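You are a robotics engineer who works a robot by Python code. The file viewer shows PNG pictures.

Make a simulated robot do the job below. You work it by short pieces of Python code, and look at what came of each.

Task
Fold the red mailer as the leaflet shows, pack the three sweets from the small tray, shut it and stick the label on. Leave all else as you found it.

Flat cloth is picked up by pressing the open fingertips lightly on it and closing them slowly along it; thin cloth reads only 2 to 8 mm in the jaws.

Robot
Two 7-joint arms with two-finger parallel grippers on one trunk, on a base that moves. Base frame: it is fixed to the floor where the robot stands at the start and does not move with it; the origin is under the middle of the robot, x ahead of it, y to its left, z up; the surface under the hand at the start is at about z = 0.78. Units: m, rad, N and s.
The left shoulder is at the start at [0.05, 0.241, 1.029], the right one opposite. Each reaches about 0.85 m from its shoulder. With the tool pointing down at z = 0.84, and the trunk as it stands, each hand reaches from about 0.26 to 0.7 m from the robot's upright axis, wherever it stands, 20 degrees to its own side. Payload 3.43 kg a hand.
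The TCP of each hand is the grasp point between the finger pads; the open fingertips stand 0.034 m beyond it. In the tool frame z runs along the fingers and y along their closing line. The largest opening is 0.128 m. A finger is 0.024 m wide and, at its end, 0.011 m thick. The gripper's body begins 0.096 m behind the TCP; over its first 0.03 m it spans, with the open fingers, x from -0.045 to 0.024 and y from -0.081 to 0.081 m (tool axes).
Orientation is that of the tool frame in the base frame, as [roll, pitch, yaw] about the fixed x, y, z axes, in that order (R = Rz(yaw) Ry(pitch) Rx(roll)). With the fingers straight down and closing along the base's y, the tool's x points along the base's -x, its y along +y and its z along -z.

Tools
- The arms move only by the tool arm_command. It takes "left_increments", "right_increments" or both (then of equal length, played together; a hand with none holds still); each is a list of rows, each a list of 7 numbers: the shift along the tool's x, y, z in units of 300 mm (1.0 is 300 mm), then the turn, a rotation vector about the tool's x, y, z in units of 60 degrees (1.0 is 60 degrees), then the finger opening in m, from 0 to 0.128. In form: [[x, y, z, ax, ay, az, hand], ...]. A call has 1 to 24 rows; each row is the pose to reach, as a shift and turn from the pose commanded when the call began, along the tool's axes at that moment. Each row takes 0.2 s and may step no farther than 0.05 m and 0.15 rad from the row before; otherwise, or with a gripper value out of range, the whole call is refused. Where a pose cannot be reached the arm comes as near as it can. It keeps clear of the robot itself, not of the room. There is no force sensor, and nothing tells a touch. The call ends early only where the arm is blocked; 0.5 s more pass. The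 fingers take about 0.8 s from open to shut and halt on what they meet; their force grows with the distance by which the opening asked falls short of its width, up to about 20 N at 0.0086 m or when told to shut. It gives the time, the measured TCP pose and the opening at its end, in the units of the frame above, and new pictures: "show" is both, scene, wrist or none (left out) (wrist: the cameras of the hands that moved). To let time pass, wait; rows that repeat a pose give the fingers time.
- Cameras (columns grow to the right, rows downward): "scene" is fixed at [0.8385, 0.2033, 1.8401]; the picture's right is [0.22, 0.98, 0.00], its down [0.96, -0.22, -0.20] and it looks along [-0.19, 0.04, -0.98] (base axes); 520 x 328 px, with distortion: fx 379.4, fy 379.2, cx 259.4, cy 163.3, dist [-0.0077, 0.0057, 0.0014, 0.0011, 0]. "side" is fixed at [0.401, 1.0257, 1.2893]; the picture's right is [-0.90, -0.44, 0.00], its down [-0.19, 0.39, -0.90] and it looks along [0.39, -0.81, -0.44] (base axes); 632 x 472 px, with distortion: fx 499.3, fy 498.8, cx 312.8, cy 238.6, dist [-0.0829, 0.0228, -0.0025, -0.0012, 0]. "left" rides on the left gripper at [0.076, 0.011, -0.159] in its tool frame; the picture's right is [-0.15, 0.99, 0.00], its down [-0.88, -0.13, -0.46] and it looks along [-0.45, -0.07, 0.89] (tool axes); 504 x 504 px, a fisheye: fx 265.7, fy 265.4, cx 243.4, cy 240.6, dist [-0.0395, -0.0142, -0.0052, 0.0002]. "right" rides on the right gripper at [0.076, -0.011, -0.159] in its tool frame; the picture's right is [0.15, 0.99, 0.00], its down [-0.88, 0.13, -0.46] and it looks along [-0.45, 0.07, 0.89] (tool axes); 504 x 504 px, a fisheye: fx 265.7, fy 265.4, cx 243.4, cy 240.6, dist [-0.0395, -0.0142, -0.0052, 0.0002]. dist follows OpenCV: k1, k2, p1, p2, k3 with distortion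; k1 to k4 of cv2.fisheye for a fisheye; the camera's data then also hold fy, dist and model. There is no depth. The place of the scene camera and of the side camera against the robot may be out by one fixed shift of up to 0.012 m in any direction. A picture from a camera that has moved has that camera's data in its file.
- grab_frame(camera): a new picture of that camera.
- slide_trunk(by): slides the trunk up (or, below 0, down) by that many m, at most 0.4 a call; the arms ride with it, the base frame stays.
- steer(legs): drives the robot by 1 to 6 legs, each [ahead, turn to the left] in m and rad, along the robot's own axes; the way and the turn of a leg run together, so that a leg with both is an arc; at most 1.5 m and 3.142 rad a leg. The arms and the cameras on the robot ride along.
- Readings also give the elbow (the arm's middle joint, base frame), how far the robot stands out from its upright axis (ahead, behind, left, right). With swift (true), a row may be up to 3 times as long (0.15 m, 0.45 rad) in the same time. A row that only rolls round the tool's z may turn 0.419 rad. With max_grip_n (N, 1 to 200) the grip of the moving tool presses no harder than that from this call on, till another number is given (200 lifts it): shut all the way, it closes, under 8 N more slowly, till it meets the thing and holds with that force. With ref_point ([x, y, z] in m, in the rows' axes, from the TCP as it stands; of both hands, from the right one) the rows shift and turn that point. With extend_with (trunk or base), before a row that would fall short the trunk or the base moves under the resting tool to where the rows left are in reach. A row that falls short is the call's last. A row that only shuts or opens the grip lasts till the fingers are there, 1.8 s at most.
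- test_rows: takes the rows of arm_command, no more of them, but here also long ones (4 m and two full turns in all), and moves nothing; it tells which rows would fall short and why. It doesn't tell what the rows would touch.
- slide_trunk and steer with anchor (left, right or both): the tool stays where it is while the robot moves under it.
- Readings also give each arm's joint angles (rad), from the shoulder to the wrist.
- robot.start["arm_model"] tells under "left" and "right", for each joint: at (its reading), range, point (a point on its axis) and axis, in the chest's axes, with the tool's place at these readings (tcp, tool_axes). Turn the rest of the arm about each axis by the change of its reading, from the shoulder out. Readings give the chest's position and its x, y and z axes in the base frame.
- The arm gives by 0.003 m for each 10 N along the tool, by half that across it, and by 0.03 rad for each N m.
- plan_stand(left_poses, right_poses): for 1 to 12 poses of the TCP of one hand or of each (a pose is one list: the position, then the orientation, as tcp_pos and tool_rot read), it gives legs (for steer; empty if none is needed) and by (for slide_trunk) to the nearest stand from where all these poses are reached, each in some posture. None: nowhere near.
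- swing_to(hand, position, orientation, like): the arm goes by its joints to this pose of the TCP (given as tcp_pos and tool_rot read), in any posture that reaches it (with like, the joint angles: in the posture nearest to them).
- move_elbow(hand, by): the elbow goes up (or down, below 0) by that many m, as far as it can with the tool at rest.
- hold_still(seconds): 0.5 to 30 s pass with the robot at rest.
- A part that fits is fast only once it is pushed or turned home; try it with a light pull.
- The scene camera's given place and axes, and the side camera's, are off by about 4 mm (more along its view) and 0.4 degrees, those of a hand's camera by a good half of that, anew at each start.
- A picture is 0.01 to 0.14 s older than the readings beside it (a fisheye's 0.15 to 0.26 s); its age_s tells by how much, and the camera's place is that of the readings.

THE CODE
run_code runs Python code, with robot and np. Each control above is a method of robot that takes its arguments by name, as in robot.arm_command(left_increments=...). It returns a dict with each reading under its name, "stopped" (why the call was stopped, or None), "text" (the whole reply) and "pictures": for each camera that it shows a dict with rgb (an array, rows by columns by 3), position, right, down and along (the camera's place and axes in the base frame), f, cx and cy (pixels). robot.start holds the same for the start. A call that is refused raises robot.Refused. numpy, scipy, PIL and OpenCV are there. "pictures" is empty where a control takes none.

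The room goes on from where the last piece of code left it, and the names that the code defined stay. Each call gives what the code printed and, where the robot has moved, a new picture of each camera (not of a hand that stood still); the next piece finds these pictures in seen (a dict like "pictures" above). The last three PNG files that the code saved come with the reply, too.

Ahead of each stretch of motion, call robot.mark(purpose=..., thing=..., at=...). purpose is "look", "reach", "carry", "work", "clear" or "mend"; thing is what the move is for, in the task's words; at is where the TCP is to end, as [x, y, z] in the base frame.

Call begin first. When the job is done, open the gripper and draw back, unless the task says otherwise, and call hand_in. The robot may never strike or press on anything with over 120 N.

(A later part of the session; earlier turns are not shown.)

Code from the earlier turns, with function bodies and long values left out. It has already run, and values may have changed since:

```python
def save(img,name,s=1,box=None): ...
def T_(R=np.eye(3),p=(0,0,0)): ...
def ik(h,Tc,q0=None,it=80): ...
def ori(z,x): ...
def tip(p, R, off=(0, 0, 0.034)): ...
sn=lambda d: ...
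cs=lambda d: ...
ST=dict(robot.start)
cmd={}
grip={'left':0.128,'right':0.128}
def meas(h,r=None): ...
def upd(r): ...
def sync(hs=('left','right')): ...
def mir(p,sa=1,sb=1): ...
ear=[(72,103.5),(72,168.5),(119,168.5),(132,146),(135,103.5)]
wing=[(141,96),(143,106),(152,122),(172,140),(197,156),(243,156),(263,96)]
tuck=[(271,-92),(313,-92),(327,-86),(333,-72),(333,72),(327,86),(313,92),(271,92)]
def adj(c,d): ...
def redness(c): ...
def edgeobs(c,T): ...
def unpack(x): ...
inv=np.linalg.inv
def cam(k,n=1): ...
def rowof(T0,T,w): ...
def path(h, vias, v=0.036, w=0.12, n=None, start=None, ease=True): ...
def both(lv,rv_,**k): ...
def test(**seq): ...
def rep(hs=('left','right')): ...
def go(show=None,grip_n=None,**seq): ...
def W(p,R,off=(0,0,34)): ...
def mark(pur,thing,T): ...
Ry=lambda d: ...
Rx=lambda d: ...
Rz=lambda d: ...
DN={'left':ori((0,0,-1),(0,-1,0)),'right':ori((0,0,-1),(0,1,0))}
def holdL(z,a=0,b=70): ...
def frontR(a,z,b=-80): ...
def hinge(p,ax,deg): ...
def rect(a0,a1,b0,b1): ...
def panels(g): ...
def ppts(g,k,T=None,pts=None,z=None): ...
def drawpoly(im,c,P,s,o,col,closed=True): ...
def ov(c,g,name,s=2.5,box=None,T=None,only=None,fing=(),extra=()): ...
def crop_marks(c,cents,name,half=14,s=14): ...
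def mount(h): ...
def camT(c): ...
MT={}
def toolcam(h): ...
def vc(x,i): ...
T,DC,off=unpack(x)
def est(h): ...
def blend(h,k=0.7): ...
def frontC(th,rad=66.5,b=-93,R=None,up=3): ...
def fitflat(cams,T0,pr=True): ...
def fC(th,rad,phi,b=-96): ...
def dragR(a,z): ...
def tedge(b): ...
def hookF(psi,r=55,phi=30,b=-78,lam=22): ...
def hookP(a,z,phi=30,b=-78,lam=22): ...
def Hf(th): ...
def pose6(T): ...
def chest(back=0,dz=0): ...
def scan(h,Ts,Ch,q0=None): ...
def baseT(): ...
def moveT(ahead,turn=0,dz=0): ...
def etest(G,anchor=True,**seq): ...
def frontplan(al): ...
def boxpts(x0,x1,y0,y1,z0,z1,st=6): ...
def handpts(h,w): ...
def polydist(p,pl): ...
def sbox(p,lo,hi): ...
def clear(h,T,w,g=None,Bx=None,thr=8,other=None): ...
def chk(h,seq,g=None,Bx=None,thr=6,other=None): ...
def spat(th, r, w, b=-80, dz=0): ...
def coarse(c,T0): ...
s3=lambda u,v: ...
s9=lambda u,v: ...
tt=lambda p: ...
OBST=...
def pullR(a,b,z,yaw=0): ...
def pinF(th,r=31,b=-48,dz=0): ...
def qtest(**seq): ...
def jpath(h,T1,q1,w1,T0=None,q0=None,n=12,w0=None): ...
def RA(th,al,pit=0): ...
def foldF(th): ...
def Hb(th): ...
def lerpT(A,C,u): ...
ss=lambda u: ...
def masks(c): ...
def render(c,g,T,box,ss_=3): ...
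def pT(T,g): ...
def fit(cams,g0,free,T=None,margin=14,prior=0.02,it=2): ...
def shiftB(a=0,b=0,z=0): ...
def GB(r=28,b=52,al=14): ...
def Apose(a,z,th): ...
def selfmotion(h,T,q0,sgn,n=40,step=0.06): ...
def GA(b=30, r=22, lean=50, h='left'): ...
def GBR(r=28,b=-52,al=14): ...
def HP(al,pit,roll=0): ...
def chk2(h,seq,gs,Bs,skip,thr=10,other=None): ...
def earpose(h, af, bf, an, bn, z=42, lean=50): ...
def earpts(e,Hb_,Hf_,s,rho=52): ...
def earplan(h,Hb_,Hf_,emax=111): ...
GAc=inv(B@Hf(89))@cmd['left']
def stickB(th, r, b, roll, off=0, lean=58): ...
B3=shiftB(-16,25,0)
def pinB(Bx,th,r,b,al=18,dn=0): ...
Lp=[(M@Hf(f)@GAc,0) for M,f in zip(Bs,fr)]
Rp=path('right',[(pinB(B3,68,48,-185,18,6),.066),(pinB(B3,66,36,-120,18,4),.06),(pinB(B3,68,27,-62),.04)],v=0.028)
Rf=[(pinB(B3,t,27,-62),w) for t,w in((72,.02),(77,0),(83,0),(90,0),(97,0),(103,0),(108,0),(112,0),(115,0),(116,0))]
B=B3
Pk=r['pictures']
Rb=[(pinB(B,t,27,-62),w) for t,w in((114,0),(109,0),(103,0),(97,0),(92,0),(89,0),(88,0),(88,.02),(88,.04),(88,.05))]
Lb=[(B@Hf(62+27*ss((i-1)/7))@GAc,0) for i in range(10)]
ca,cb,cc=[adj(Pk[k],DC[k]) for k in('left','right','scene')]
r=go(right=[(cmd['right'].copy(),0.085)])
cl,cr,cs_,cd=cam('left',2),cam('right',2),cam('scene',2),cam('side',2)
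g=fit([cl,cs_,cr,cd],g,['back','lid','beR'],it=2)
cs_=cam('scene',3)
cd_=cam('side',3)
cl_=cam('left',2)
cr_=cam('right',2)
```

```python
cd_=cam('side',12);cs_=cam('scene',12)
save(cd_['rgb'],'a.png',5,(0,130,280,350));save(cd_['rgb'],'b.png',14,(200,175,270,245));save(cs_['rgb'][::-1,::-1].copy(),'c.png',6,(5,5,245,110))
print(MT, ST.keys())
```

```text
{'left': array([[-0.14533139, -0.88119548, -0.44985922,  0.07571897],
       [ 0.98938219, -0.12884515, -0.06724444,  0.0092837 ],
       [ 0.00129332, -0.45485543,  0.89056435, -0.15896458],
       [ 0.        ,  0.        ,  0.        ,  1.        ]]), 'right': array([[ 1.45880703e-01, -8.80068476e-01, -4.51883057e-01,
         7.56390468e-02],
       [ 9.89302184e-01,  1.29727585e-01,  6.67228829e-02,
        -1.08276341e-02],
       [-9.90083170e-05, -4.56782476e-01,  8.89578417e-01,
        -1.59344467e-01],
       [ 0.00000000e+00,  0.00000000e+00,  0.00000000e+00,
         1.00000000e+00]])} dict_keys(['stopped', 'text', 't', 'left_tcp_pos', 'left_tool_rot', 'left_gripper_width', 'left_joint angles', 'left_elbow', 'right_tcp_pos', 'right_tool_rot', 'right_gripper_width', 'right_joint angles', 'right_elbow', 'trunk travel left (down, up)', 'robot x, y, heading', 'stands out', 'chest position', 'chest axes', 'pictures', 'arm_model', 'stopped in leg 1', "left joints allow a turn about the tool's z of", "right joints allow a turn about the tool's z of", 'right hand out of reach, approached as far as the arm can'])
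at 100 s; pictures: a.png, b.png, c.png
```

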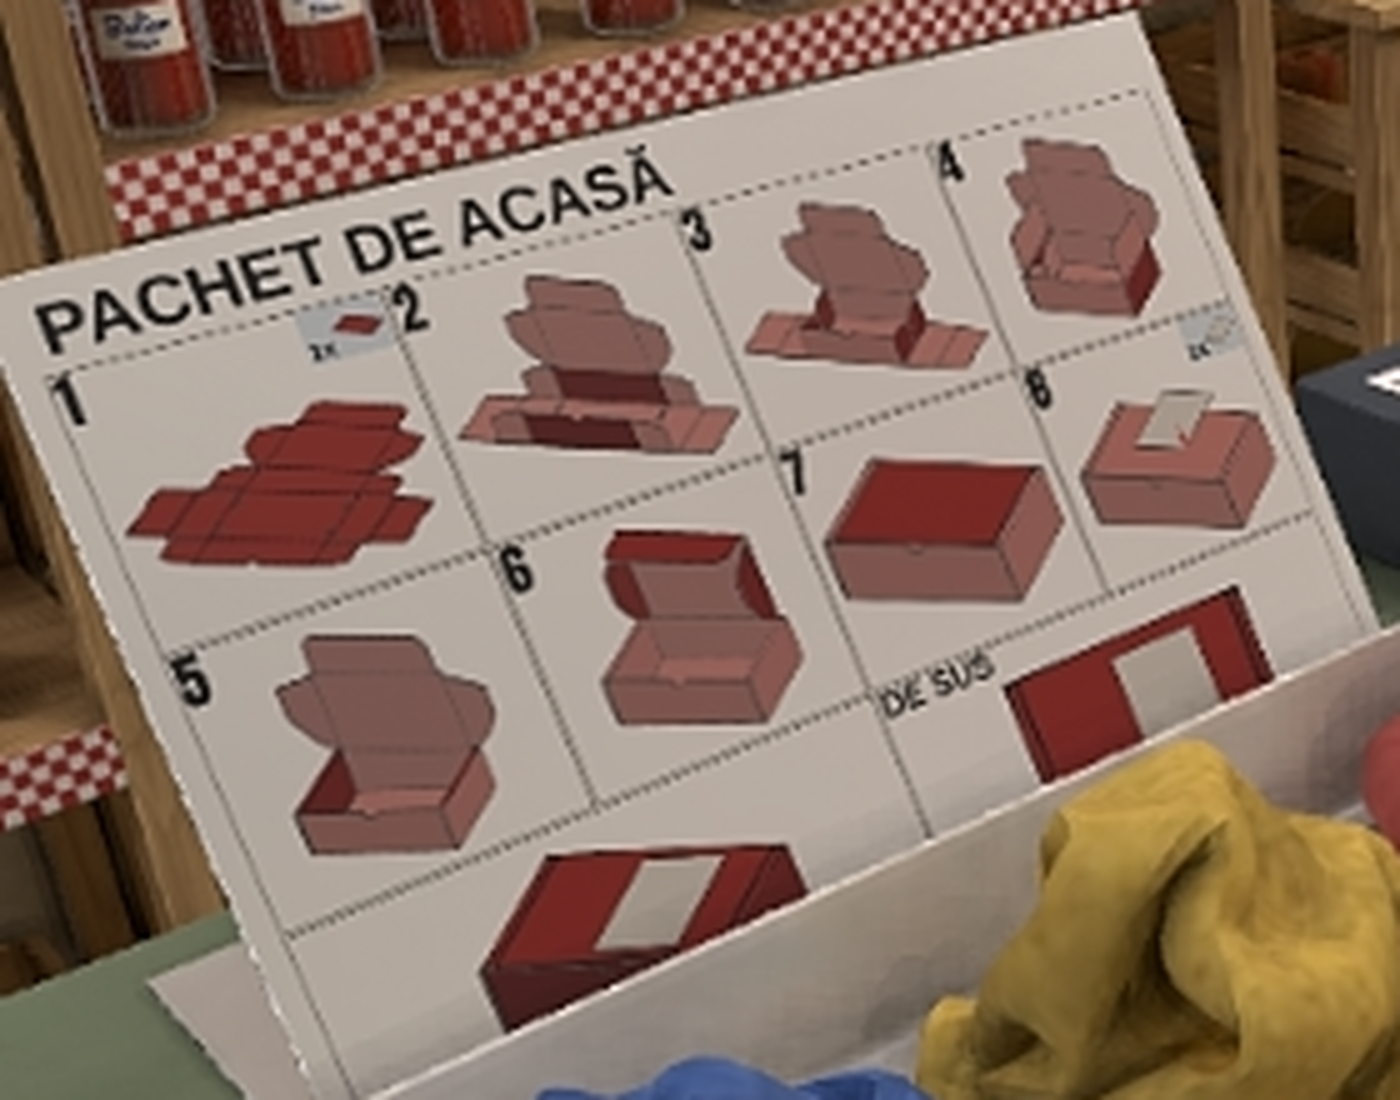

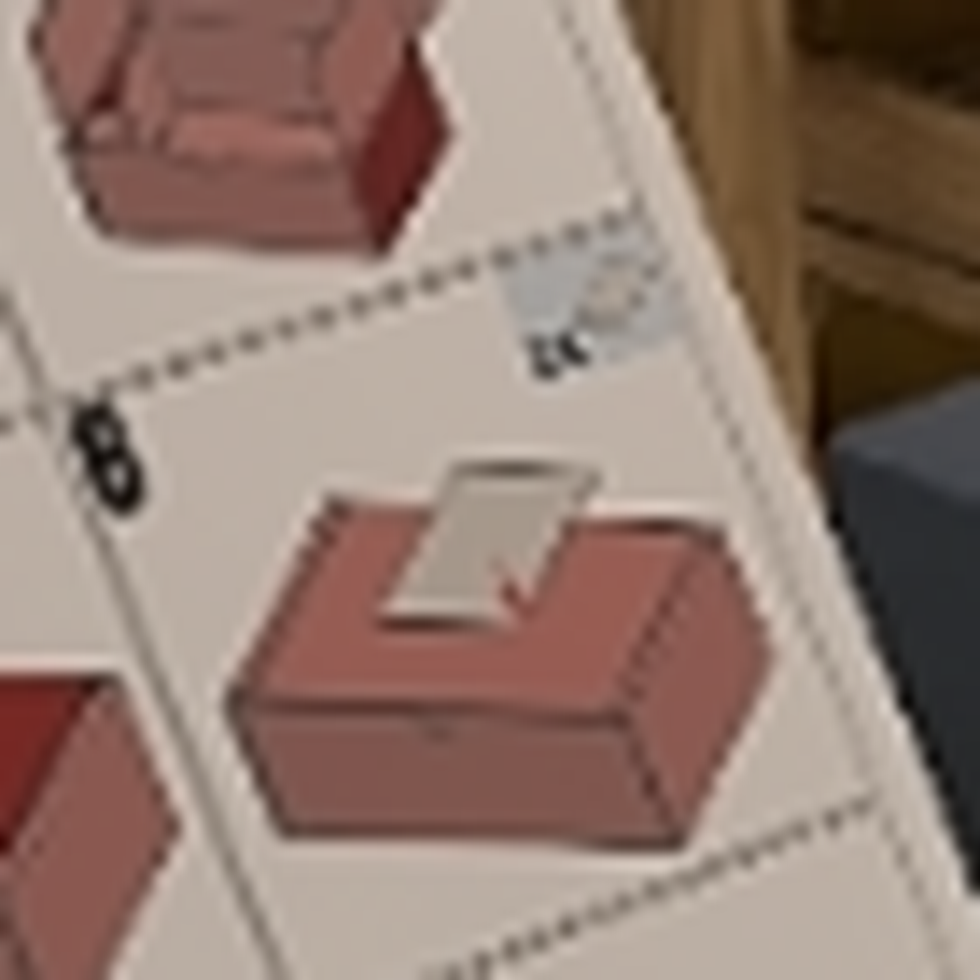

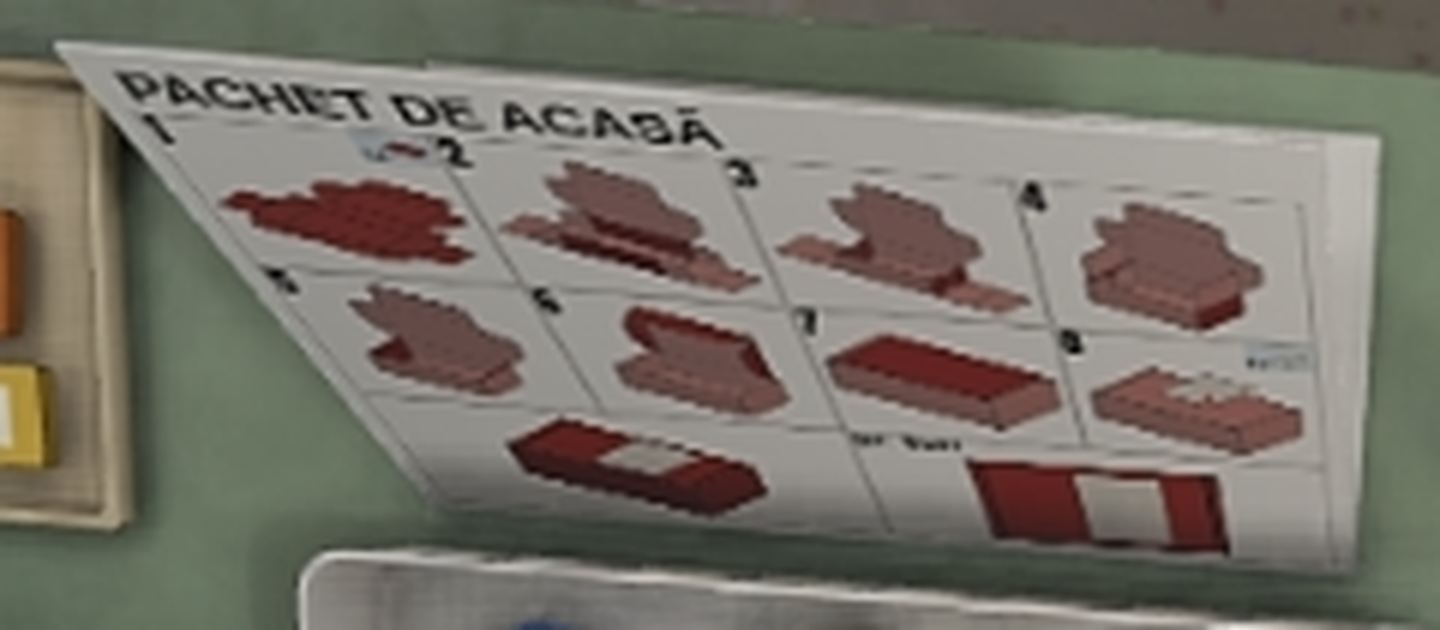

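```python
print('ear',ear,'\nwing',wing,'\ntuck',tuck)
rep()
def pushB(th,r,b=-62,al=18,roll=0,w=0.07,off=0):
    # lower tip corner of the far finger's pad on the back wall's outer face
    R=Ry(-roll)@Rx(90-al)@DN['right']
    return (W((68.5+r*cs(th)+(1.5+off)*sn(th),b,1.5+r*sn(th)-(1.5+off)*cs(th)),R,(-12,w*500,33.5)),w)
T,w=pushB(90,40);print(np.round(inv(B)@T,3));print(np.round(inv(B)@cmd['right'],3))
for ph in(62,55,50,45,40):
    for th in(127,131):
        gg=dict(front=ph,back=th,lid=3)
        print(ph,th,[t for t in clear('left',B@Hf(ph)@GAc,0.003,gg,thr=20) if t[1] not in('front','floor','table')])
for th in(90,105,120,128,131):
    T,w=pushB(th,54)
    print(th,clear('right',T,w,dict(front=50,back=th,lid=3),thr=15))
```

```text
ear [(72, 103.5), (72, 168.5), (119, 168.5), (132, 146), (135, 103.5)] 
wing [(141, 96), (143, 106), (152, 122), (172, 140), (197, 156), (243, 156), (263, 96)] 
tuck [(271, -92), (313, -92), (327, -86), (333, -72), (333, 72), (327, 86), (313, 92), (271, 92)]
left tcp [-71.   50.3  53.2] err [-1.1  1.5 -0.5] rot [-0.4 -0.2  0. ] w 0.0027 q [ 1.44  0.94 -1.92  2.   -1.08  0.5  -1.03] elb [-217.  473.  318.]
right tcp [ 71.  -91.1  48.9] err [ 0.8 -1.  -1.4] rot [ 0.2 -0.3 -0.2] w 0.0851 q [ 0.9   0.73 -1.22  1.24 -0.64  1.01 -1.66] elb [-190. -442.  206.]
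[[ 0.     1.     0.     0.035]
 [ 0.309  0.     0.951 -0.09 ]
 [ 0.951  0.    -0.309  0.063]
 [ 0.     0.     0.     1.   ]]
[[ 0.033  0.999 -0.011  0.07 ]
 [ 0.309  0.     0.951 -0.09 ]
 [ 0.95  -0.035 -0.309  0.05 ]
 [ 0.     0.     0.     1.   ]]
62 127 [('f+', 'feL', np.float64(11.2)), ('f-', 'feL', np.float64(10.9)), ('body', 'lid', np.float64(9.8)), ('body', 'tuck', np.float64(13.8)), ('body', 'wL', np.float64(2.9))]
62 131 [('f+', 'feL', np.float64(11.2)), ('f-', 'feL', np.float64(10.9)), ('body', 'lid', np.float64(10.0)), ('body', 'tuck', np.float64(13.8)), ('body', 'wL', np.float64(-1.5))]
55 127 [('f+', 'feL', np.float64(11.2)), ('f-', 'feL', np.float64(10.9)), ('body', 'wL', np.float64(17.3))]
55 131 [('f+', 'feL', np.float64(11.2)), ('f-', 'feL', np.float64(10.9)), ('body', 'lid', np.float64(14.1)), ('body', 'tuck', np.float64(13.7)), ('body', 'wL', np.float64(4.7))]
50 127 [('f+', 'feL', np.float64(11.2)), ('f-', 'feL', np.float64(10.9))]
50 131 [('f+', 'feL', np.float64(11.2)), ('f-', 'feL', np.float64(10.9)), ('body', 'tuck', np.float64(17.8)), ('body', 'wL', np.float64(14.0))]
45 127 [('f+', 'feL', np.float64(11.2)), ('f-', 'feL', np.float64(10.9))]
45 131 [('f+', 'feL', np.float64(11.2)), ('f-', 'feL', np.float64(10.9))]
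40 127 [('f+', 'feL', np.float64(11.2)), ('f-', 'feL', np.float64(10.9))]
40 131 [('f+', 'feL', np.float64(11.2)), ('f-', 'feL', np.float64(10.9))]
90 [('f+', 'back', np.float64(-0.0)), ('f+', 'lid', np.float64(0.0)), ('f+', 'beR', np.float64(0.5)), ('f+', 'wR', np.float64(0.3))]
105 [('f+', 'back', np.float64(-0.0)), ('f+', 'lid', np.float64(3.7)), ('f+', 'beR', np.float64(3.6)), ('f+', 'wR', np.float64(5.3))]
120 [('f+', 'back', np.float64(-0.1)), ('f+', 'lid', np.float64(7.0)), ('f+', 'beR', np.float64(6.8)), ('f+', 'wR', np.float64(9.2))]
128 [('f+', 'back', np.float64(-0.1)), ('f+', 'lid', np.float64(8.6)), ('f+', 'beR', np.float64(8.2)), ('f+', 'wR', np.float64(11.3)), ('f-', 'wR', np.float64(12.8))]
131 [('f+', 'back', np.float64(-0.1)), ('f+', 'lid', np.float64(9.1)), ('f+', 'beR', np.float64(8.6)), ('f+', 'wR', np.float64(12.0)), ('f-', 'wR', np.float64(9.2))]
at 100 s; pictures: none, as the robot has not moved
```

```python
for ph in(105,112,118,124,128):
    for th in(82,88):
        gg=dict(front=ph,back=th,lid=-3)
        print(ph,th,[t for t in clear('left',B@Hf(ph)@GAc,0.003,gg,thr=15) if t[1] not in('front','floor','table','feL')])
Lv=[(B@Hf(p)@GAc,0.0) for p in(76,62,52,50,50)]
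Rv=[pushB(86,50,w=0.078,off=14),pushB(92,52,w=0.07,off=2),pushB(105,54,w=0.066),pushB(118,54,w=0.066),pushB(126,54,w=0.066)]
print(grip)
Ls=path('left',Lv[:4],n=7);Rs=path('right',Rv,n=10,v=0.02)
test(left=Ls,right=Rs)
test(left=path('left',[(B@Hf(p)@GAc,0.0) for p in(100,112,124)]))
def wallth(T,w):
    p=(inv(B)@T@np.array([-.012,w/2,.0335,1]))[:3]*1000
    return max(75,np.degrees(np.arctan2(p[2]-1.5,p[0]-68.5)+np.arcsin(1.5/np.hypot(p[2]-1.5,p[0]-68.5))*-1))
def frontth(T):
    M=inv(B)@T@inv(GAc);return np.degrees(np.arctan2(M[0,2],M[0,0]))
for i in range(10):
    print(i,round(frontth(Ls[min(i,6)][0])),round(wallth(*Rs[i]),1))
```

```text
105 82 []
105 88 []
112 82 []
112 88 [('body', 'wL', np.float64(6.8))]
118 82 [('body', 'wL', np.float64(4.8))]
118 88 [('body', 'back', np.float64(10.8)), ('body', 'lid', np.float64(11.4)), ('body', 'beL', np.float64(9.8)), ('body', 'wL', np.float64(-1.4))]
124 82 [('body', 'back', np.float64(4.4)), ('body', 'lid', np.float64(11.3)), ('body', 'beL', np.float64(2.5)), ('body', 'wL', np.float64(-0.9))]
124 88 [('body', 'back', np.float64(2.7)), ('body', 'lid', np.float64(10.5)), ('body', 'beL', np.float64(-0.5)), ('body', 'wL', np.float64(-1.2)), ('cam', 'lid', np.float64(12.8)), ('cam', 'wL', np.float64(8.8))]
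128 82 [('body', 'back', np.float64(2.2)), ('body', 'lid', np.float64(14.3)), ('body', 'beL', np.float64(-1.5)), ('body', 'wL', np.float64(3.6)), ('cam', 'wL', np.float64(10.7))]
128 88 [('body', 'back', np.float64(2.1)), ('body', 'lid', np.float64(12.0)), ('body', 'beL', np.float64(-1.2)), ('body', 'wL', np.float64(-0.0)), ('cam', 'lid', np.float64(0.2)), ('cam', 'wL', np.float64(-1.1))]
{'left': 0, 'right': 0.085}
TEST 10 every row is in reach
TEST 6 every row is in reach
0 85 75
1 79 75
2 73 75
3 66 75
4 60 77.4
5 54 90.8
6 50 101.5
7 50 109.6
8 50 116.6
9 50 122.8
at 100 s; pictures: scene, side
```

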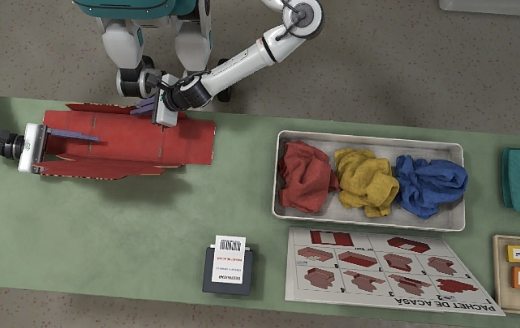

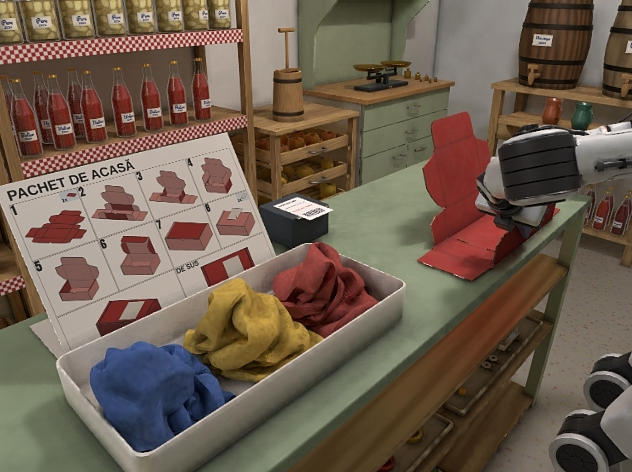

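```python
Ls=path('left',[(B@Hf(p)@GAc,0.0) for p in(76,62,50)],n=7)
Rs=path('right',Rv,n=10,v=0.02)
gs=[dict(front=frontth(Ls[min(i,6)][0]),back=max(74.5,wallth(*Rs[i])+3),lid=0) for i in range(10)]
chk2('left',Ls+[Ls[-1]]*3,gs,B,('front','feL'),thr=12,other=Rs)
chk2('right',Rs,gs,B,('back','lid','beR','wR'),thr=10)
mark('work','red mailer: back wall',Rs[-1][0])
go(left=Ls,right=Rs)
cs_=cam('scene',3);cd_=cam('side',3);cl_=cam('left',2);cr_=cam('right',2)
g=fit([cs_,cd_],dict(front=50,back=126,lid=0,da=0,db=-2),['back','lid','da','db','yaw','tilt'])
ov(cs_,g,'a.png',4,(0,50,260,220),T=pT(B,g));ov(cd_,g,'b.png',4,(400,100,632,320),T=pT(B,g))
save(np.hstack([cl_['rgb'],cr_['rgb']]),'c.png',1.5)
```

```text
left 5 f+/table:10.9
left 6 f+/table:9.1
left 7 f+/table:9.1
left 8 f+/table:9.1
left 9 f+/table:9.1
left tcp [-104.7   50.5   40.6] err [-2.3  1.8 -0.6] rot [-0.2  0.5 -0.3] w 0.0027 q [ 0.74  1.12 -1.51  2.3  -2.78  0.3  -0.3 ] elb [-308.  500.  242.]
right tcp [  7.1 -91.   67.3] err [ 2.1 -0.8 -0.6] rot [ 0.3 -0.6 -0.5] w 0.067 q [ 0.81  0.92 -1.21  1.6  -0.66  0.84 -1.63] elb [-231. -488.  220.]
{'back': 121.4, 'lid': 0.1, 'da': -3.5, 'db': 1.6, 'yaw': 0.1, 'tilt': 3.2}
at 103 s; pictures: scene, right, left, side, a.png, b.png, c.png
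```

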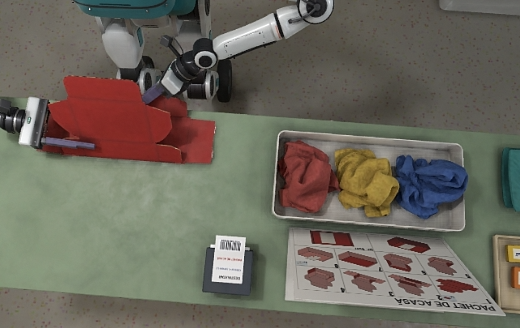

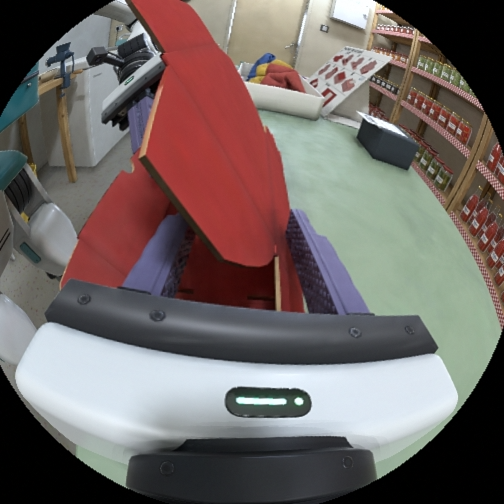

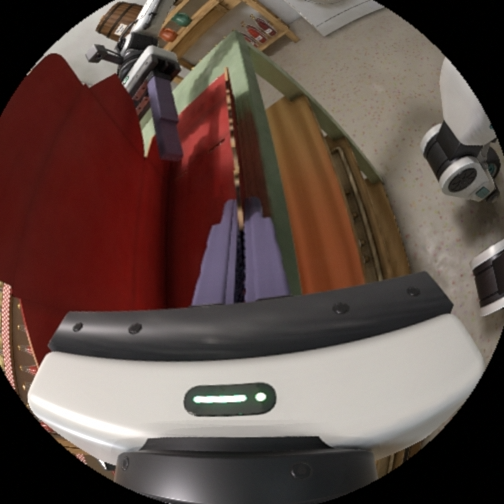

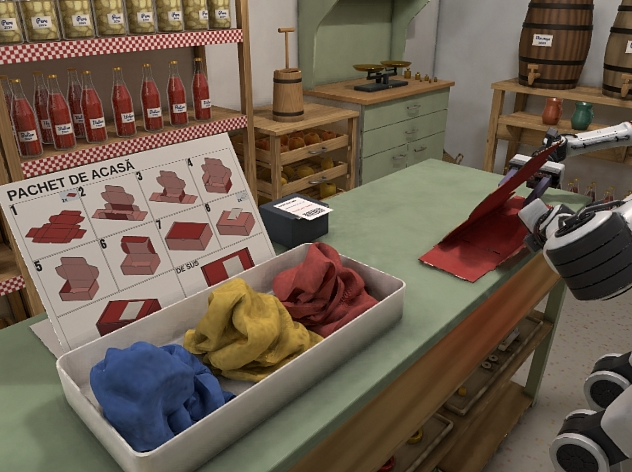

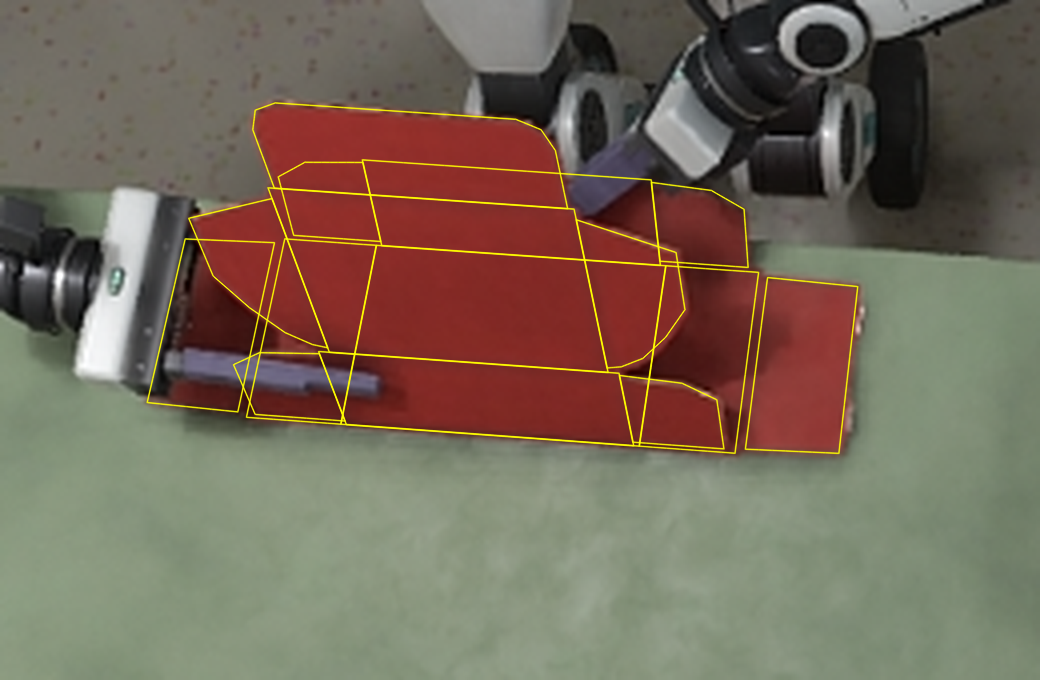

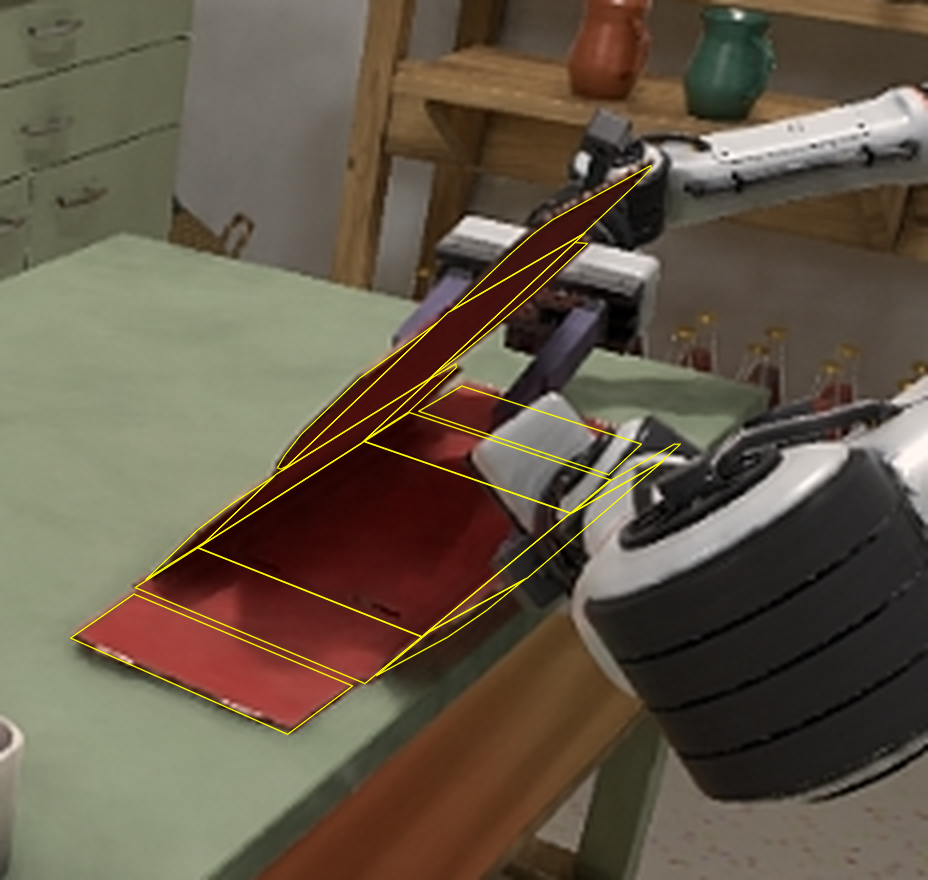

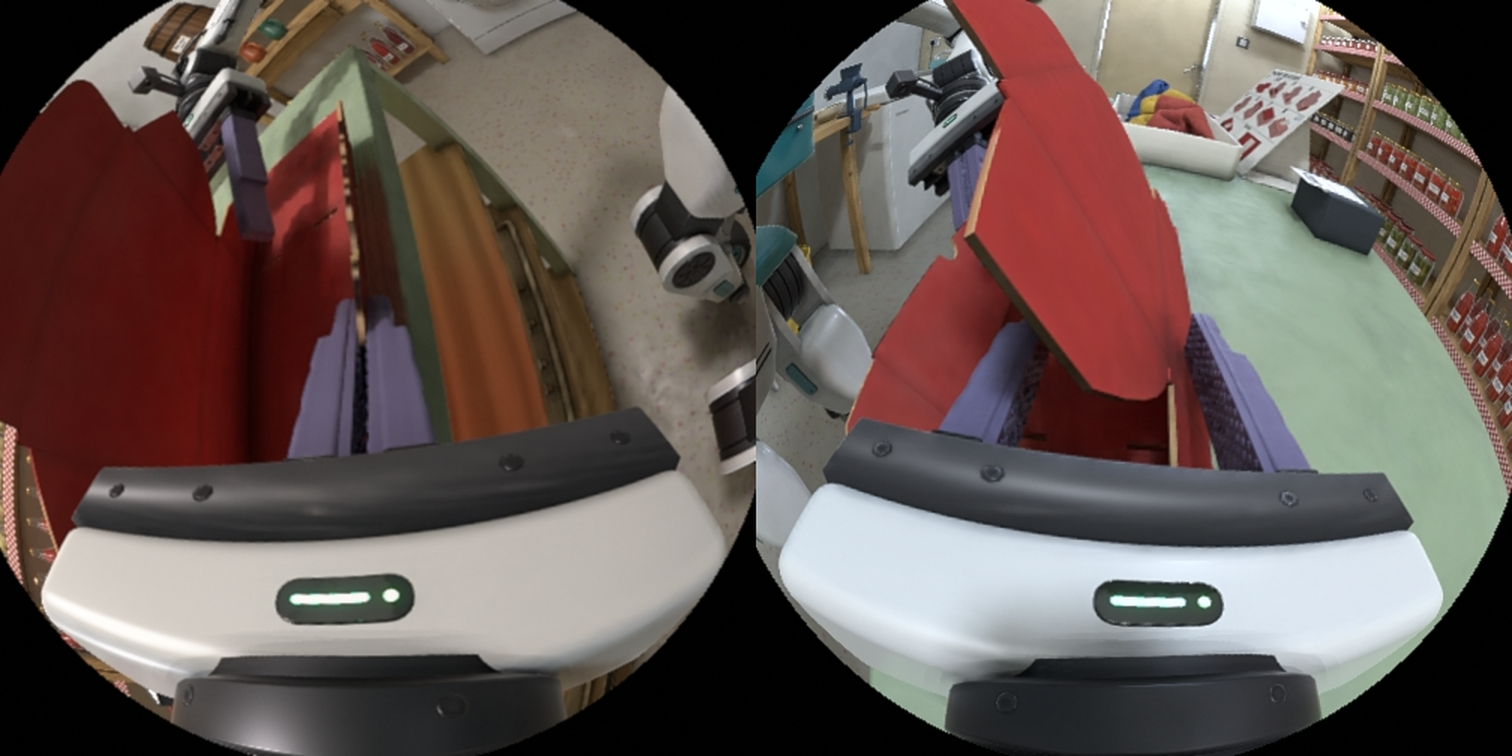

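```python
Rs=path('right',[pushB(134,51,w=0.07)],n=2)
mark('work','red mailer: back wall',Rs[-1][0])
go(right=Rs)
cs_=cam('scene',3);cd_=cam('side',3)
g=fit([cs_,cd_],dict(g,back=127),['back','lid','da','db','yaw','tilt'])
ov(cs_,g,'a.png',4,(0,50,260,220),T=pT(B,g))
```

```text
right tcp [  1.6 -91.3  59.3] err [ 2.4 -1.2 -1.7] rot [ 0.3 -0.5 -0.3] w 0.0716 q [ 0.79  0.92 -1.21  1.61 -0.65  0.83 -1.65] elb [-234. -485.  217.]
{'back': 127.7, 'lid': 0.0, 'da': -3.8, 'db': 2.7, 'yaw': 0.3, 'tilt': 1.9}
at 104 s; pictures: scene, right, side, a.png
```

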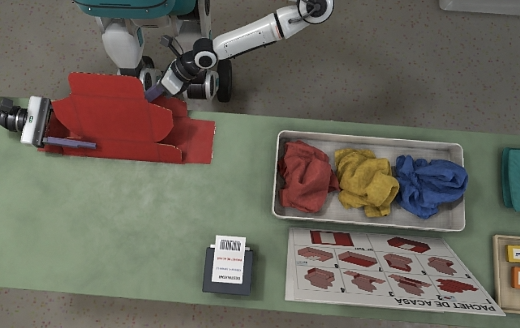

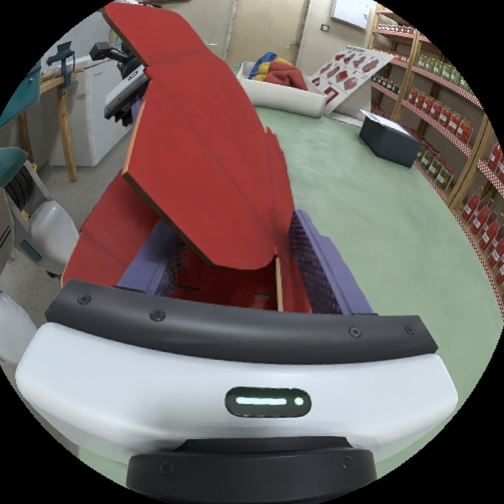

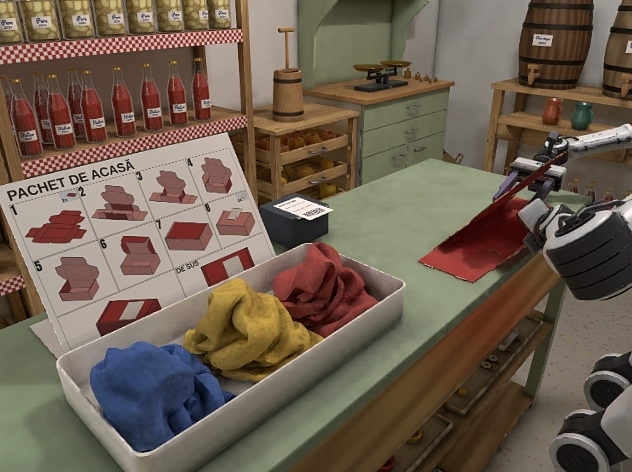

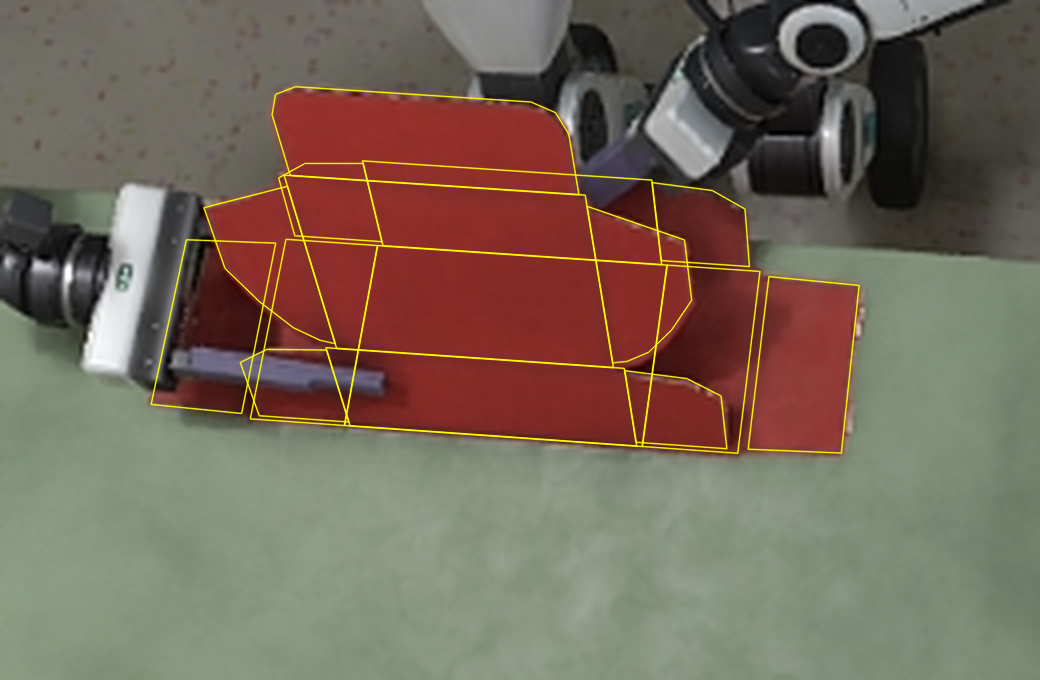

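```python
E0=earpose('right',84,-147,-40,-176,z=40,lean=54)
Rs=path('right',[pushB(112,52,w=0.072),pushB(92,50,b=-72,w=0.085),pushB(84,42,b=-110,al=26,w=0.11,off=7),E0],n=10)
L0=(cmd['left'],0.0)
Ls=[L0,L0]+path('left',[(B@Hf(p)@GAc,0.0) for p in(65,80,95,109)],n=10)+path('left',[(B@Hf(p)@GAc,0.0) for p in(99,89.5)],n=4,start=(B@Hf(109)@GAc,0.0))
gs=[dict(front=frontth(Ls[i][0]),back=max(88,wallth(*Rs[min(i,9)])+2) if i<5 else 88,lid=0) for i in range(len(Ls))]
print([(round(x['front']),round(x['back'])) for x in gs])
chk2('left',Ls,gs,B,('front','feL','table'),thr=12,other=Rs)
chk2('right',Rs,gs,B,(),thr=6)
test(left=Ls,right=Rs)
```

```text
[(50, 117), (50, 101), (55, 88), (60, 88), (65, 88), (72, 88), (80, 88), (87, 88), (94, 88), (99, 88), (104, 88), (109, 88), (105, 88), (99, 88), (94, 88), (90, 88)]
left 11 body/wL:10.8
right 0 f+/back:-1.3 f+/lid:5.7 f+/beR:4.7
right 1 f+/back:-1 f+/lid:2.4 f+/beR:1.4 f+/wR:3.2
right 2 f+/back:0.8 f+/lid:0.3 f+/beR:0.8 f+/wR:-0.1
TEST 16 every row is in reach
at 104 s; pictures: scene, side
```

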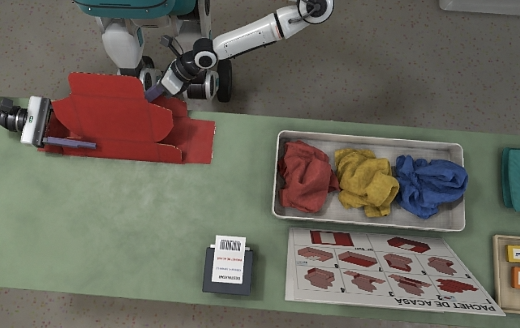

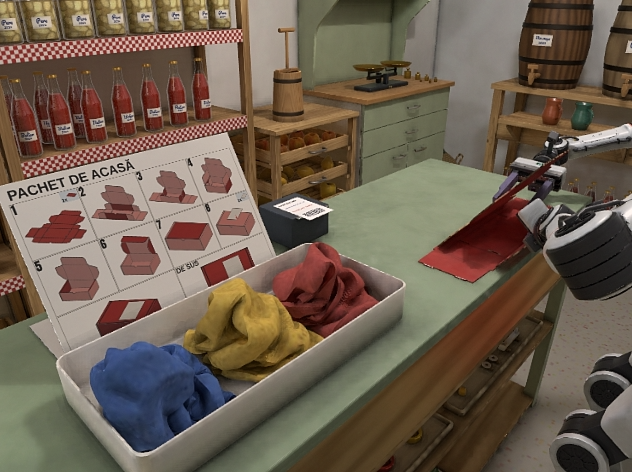

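```python
Rs=[pushB(t,52,w=0.072) for t in(128,119,109,100,93)]
Rs+=path('right',[pushB(88,50,b=-74,w=0.088,off=3),pushB(84,42,b=-110,al=26,w=0.11,off=7),E0],n=8,start=Rs[-1])
Ls=[L0]+Ls
mark('work','red mailer: front wall',Ls[-1][0])
go(left=Ls,right=Rs)
cs_=cam('scene',3);cd_=cam('side',3);cl_=cam('left',2);cr_=cam('right',2)
g=fit([cs_,cd_,cr_],dict(front=89.5,back=87,lid=-2,da=0,db=0),['back','lid','da','db','yaw'])
ov(cs_,g,'a.png',4,(0,50,260,220),T=pT(B,g));ov(cl_,g,'b.png',2,T=pT(B,g));ov(cr_,g,'c.png',2,T=pT(B,g),fing=['right'])
```

```text
left tcp [-70.8  50.9  53.2] err [-1.3  2.1 -0.5] rot [-0.3 -0.3  0.5] w 0.0027 q [ 1.24  0.96 -1.68  2.   -1.23  0.61 -0.93] elb [-231.  475.  290.]
right tcp [  30.7 -194.7   50. ] err [ 0.9  0.1 -0. ] rot [-0.1 -0.   0.3] w 0.1272 q [ 1.06  0.91 -1.31  1.32 -0.86  1.28 -1.64] elb [-200. -486.  260.]
{'back': 83.9, 'lid': -0.8, 'da': -0.1, 'db': 2.8, 'yaw': 0.8}
at 108 s; pictures: scene, right, left, side, a.png, b.png, c.png
```

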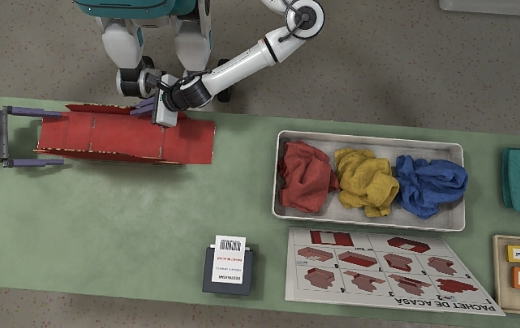

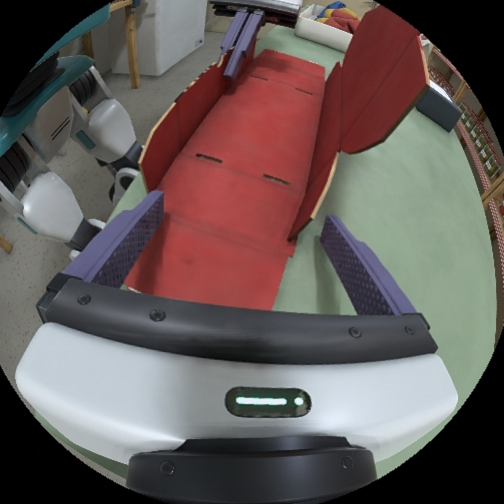

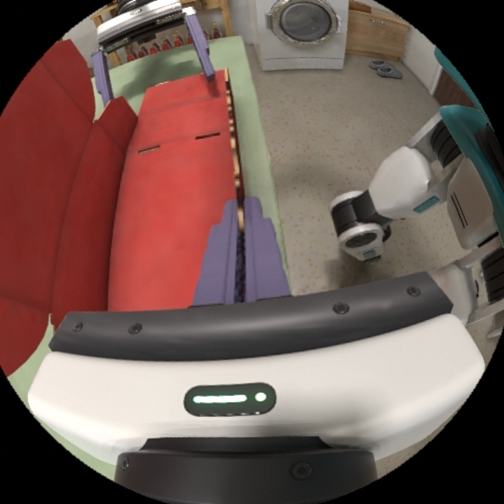

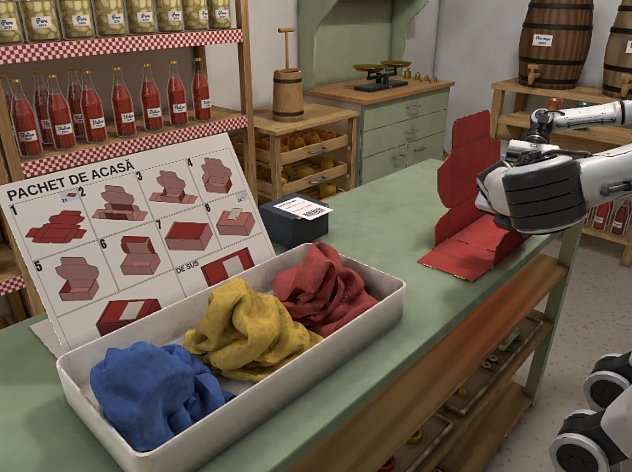

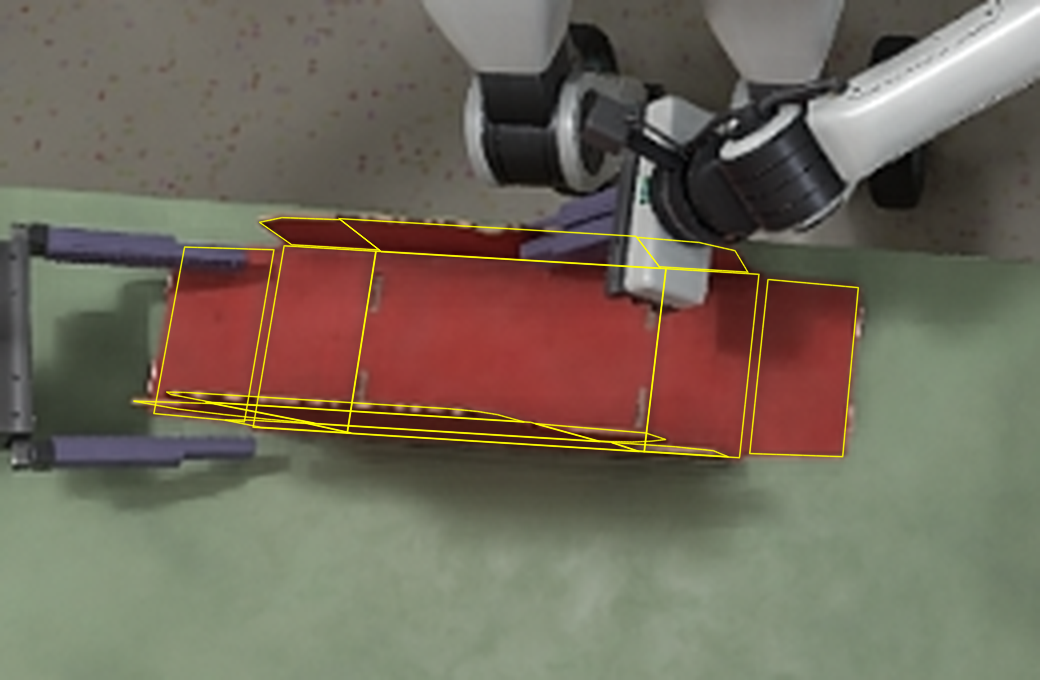

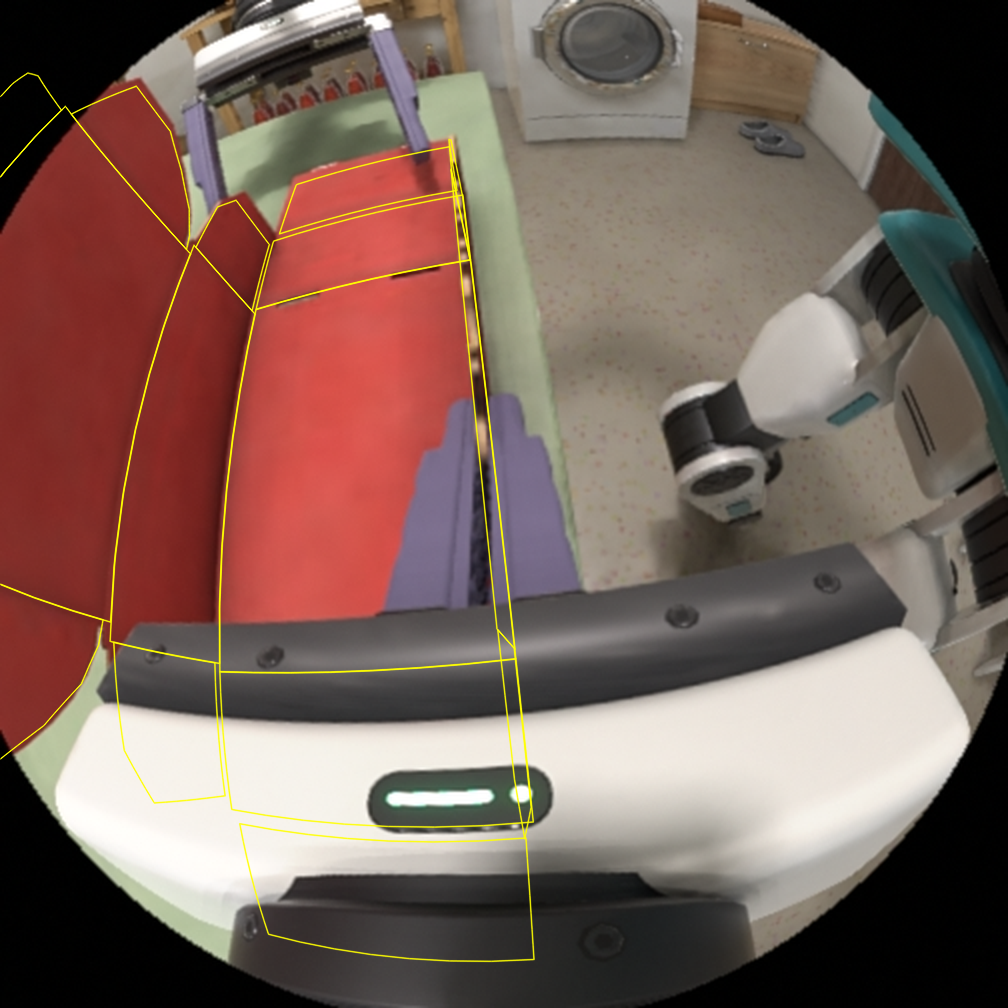

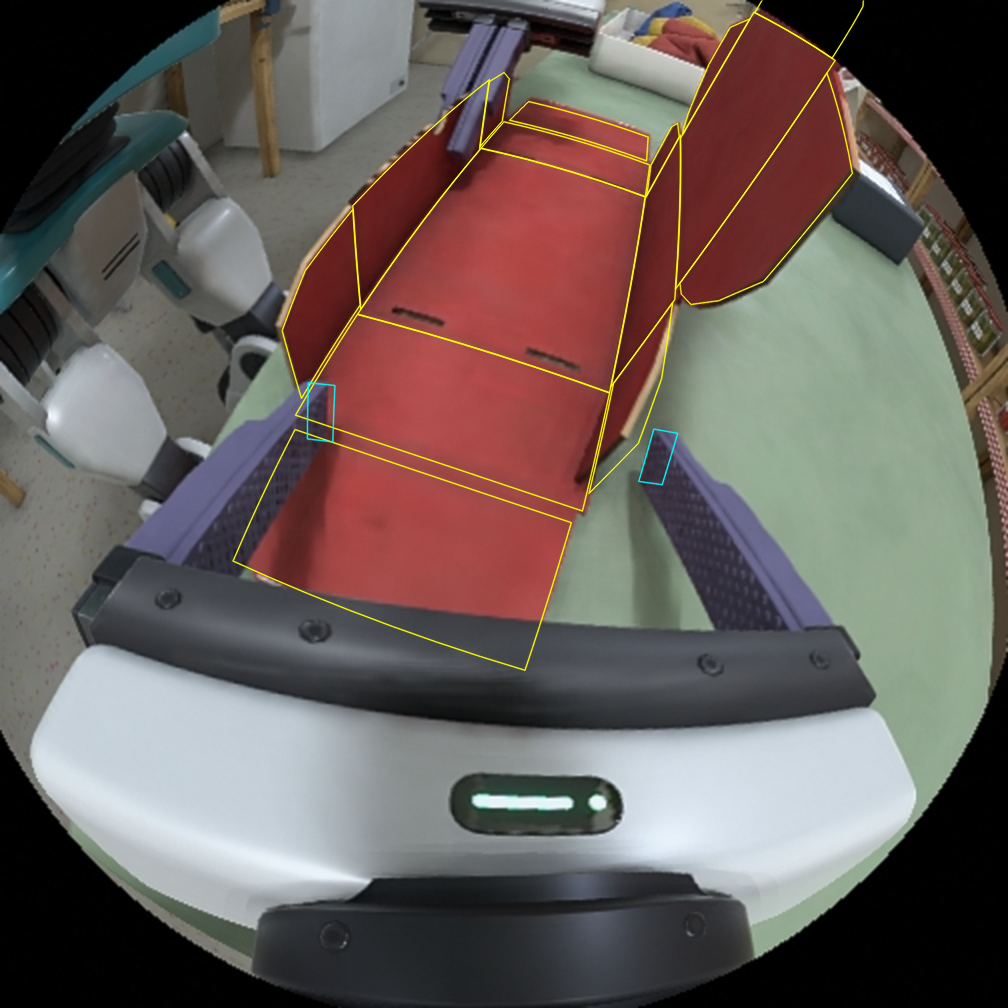

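```python
def rebase(g,k=1.0):
    global B,GAc
    B0=B.copy();B=B@T_(Rz(g.get('yaw',0)*k),np.array([g.get('da',0),g.get('db',0),0])*k/1000)
    for x in('da','db','yaw'): g[x]=g.get(x,0)*(1-k)
    return B0
g['yaw']=0.6;g['db']=2.4;g['da']=-0.3;rebase(g);GAc=inv(B@Hf(89.5))@cmd['left']
def ep(h,af,bf,an,bn): return earpose(h,af,bf,an,bn,z=32,lean=54)
def earpt(e,H,rho=50):
    # distance from the hinge along the wall's normal (inner tip corner) and b
    if e<=90: return rho*sn(e)-1.5*cs(e),103.5+rho*cos_(e)+1.5*sn(e)
    d=rho-11;r2=(d+1.5*cs(e))/sn(e);return rho,103.5+r2*cs(e)+1.5*sn(e)
cos_=cs
def earsw(h,e,Hb_,Hf_,ef=None):
    s=1 if h=='left' else -1
    d,b=earpt(e,0);d2,b2=earpt(e if ef is None else ef,0);return ep(h,Hb_-d,b*s,Hf_+d2,b2*s)
h='right'
v=[ep(h,64,-147,-60,-176),ep(h,47,-146,-77,-175),ep(h,45,-146,-80,-153)]
sw=[ep(h,44,-145,-62,-151),ep(h,41,-143,-42,-146)]+[earsw(h,e,71.5,-68.5) for e in(50,65,80,90,105,118,130)]
R1=path(h,v,v=0.022);R2=path(h,sw,v=0.016,start=R1[-1])
print(len(R1),len(R2))
for (T,w),e in zip(sw[2:],(50,65,80,90,105,118,130)):
    print(e,round(w,3),[(a,b,float(c)) for a,b,c in clear(h,T,w,dict(front=89.5,back=84,feR=e,beR=e),thr=14,other=(cmd['left'],0.003))])
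chk2(h,R1,dict(front=89.5,back=84,beR=40),B,('beR',),thr=8)
test(right=R1+R2)
```

```text
4 7
50 0.065 [('f+', 'table', 12.3), ('f+', 'beR', -0.1), ('f+', 'oR', 9.3), ('f-', 'table', 12.3), ('f-', 'feR', -0.3), ('f-', 'oR', 9.3)]
65 0.051 [('f+', 'table', 12.3), ('f+', 'beR', -0.5), ('f+', 'oR', 9.3), ('f-', 'table', 12.3), ('f-', 'feR', -0.6), ('f-', 'oR', 9.3)]
80 0.042 [('f+', 'table', 12.3), ('f+', 'beR', -0.4), ('f+', 'oR', 9.3), ('f-', 'table', 12.3), ('f-', 'feR', -0.4), ('f-', 'oR', 9.3)]
90 0.04 [('f+', 'table', 12.3), ('f+', 'beR', -0.4), ('f+', 'oR', 9.3), ('f-', 'table', 12.3), ('f-', 'feR', -0.4), ('f-', 'oR', 9.3)]
105 0.04 [('f+', 'table', 12.3), ('f+', 'floor', 9.3), ('f+', 'beR', -0.4), ('f+', 'oR', 9.3), ('f-', 'table', 12.3), ('f-', 'floor', 9.3), ('f-', 'feR', -0.3), ('f-', 'oR', 9.3)]
118 0.04 [('f+', 'table', 12.3), ('f+', 'floor', 9.3), ('f+', 'beR', -0.4), ('f+', 'oR', 12.8), ('f-', 'table', 12.3), ('f-', 'floor', 9.3), ('f-', 'feR', -0.2), ('f-', 'oR', 12.8)]
130 0.04 [('f+', 'table', 12.3), ('f+', 'floor', 9.3), ('f+', 'beR', -0.3), ('f-', 'table', 12.3), ('f-', 'floor', 9.3), ('f-', 'feR', -0.1)]
TEST 11 every row is in reach
at 108 s; pictures: scene, side
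```

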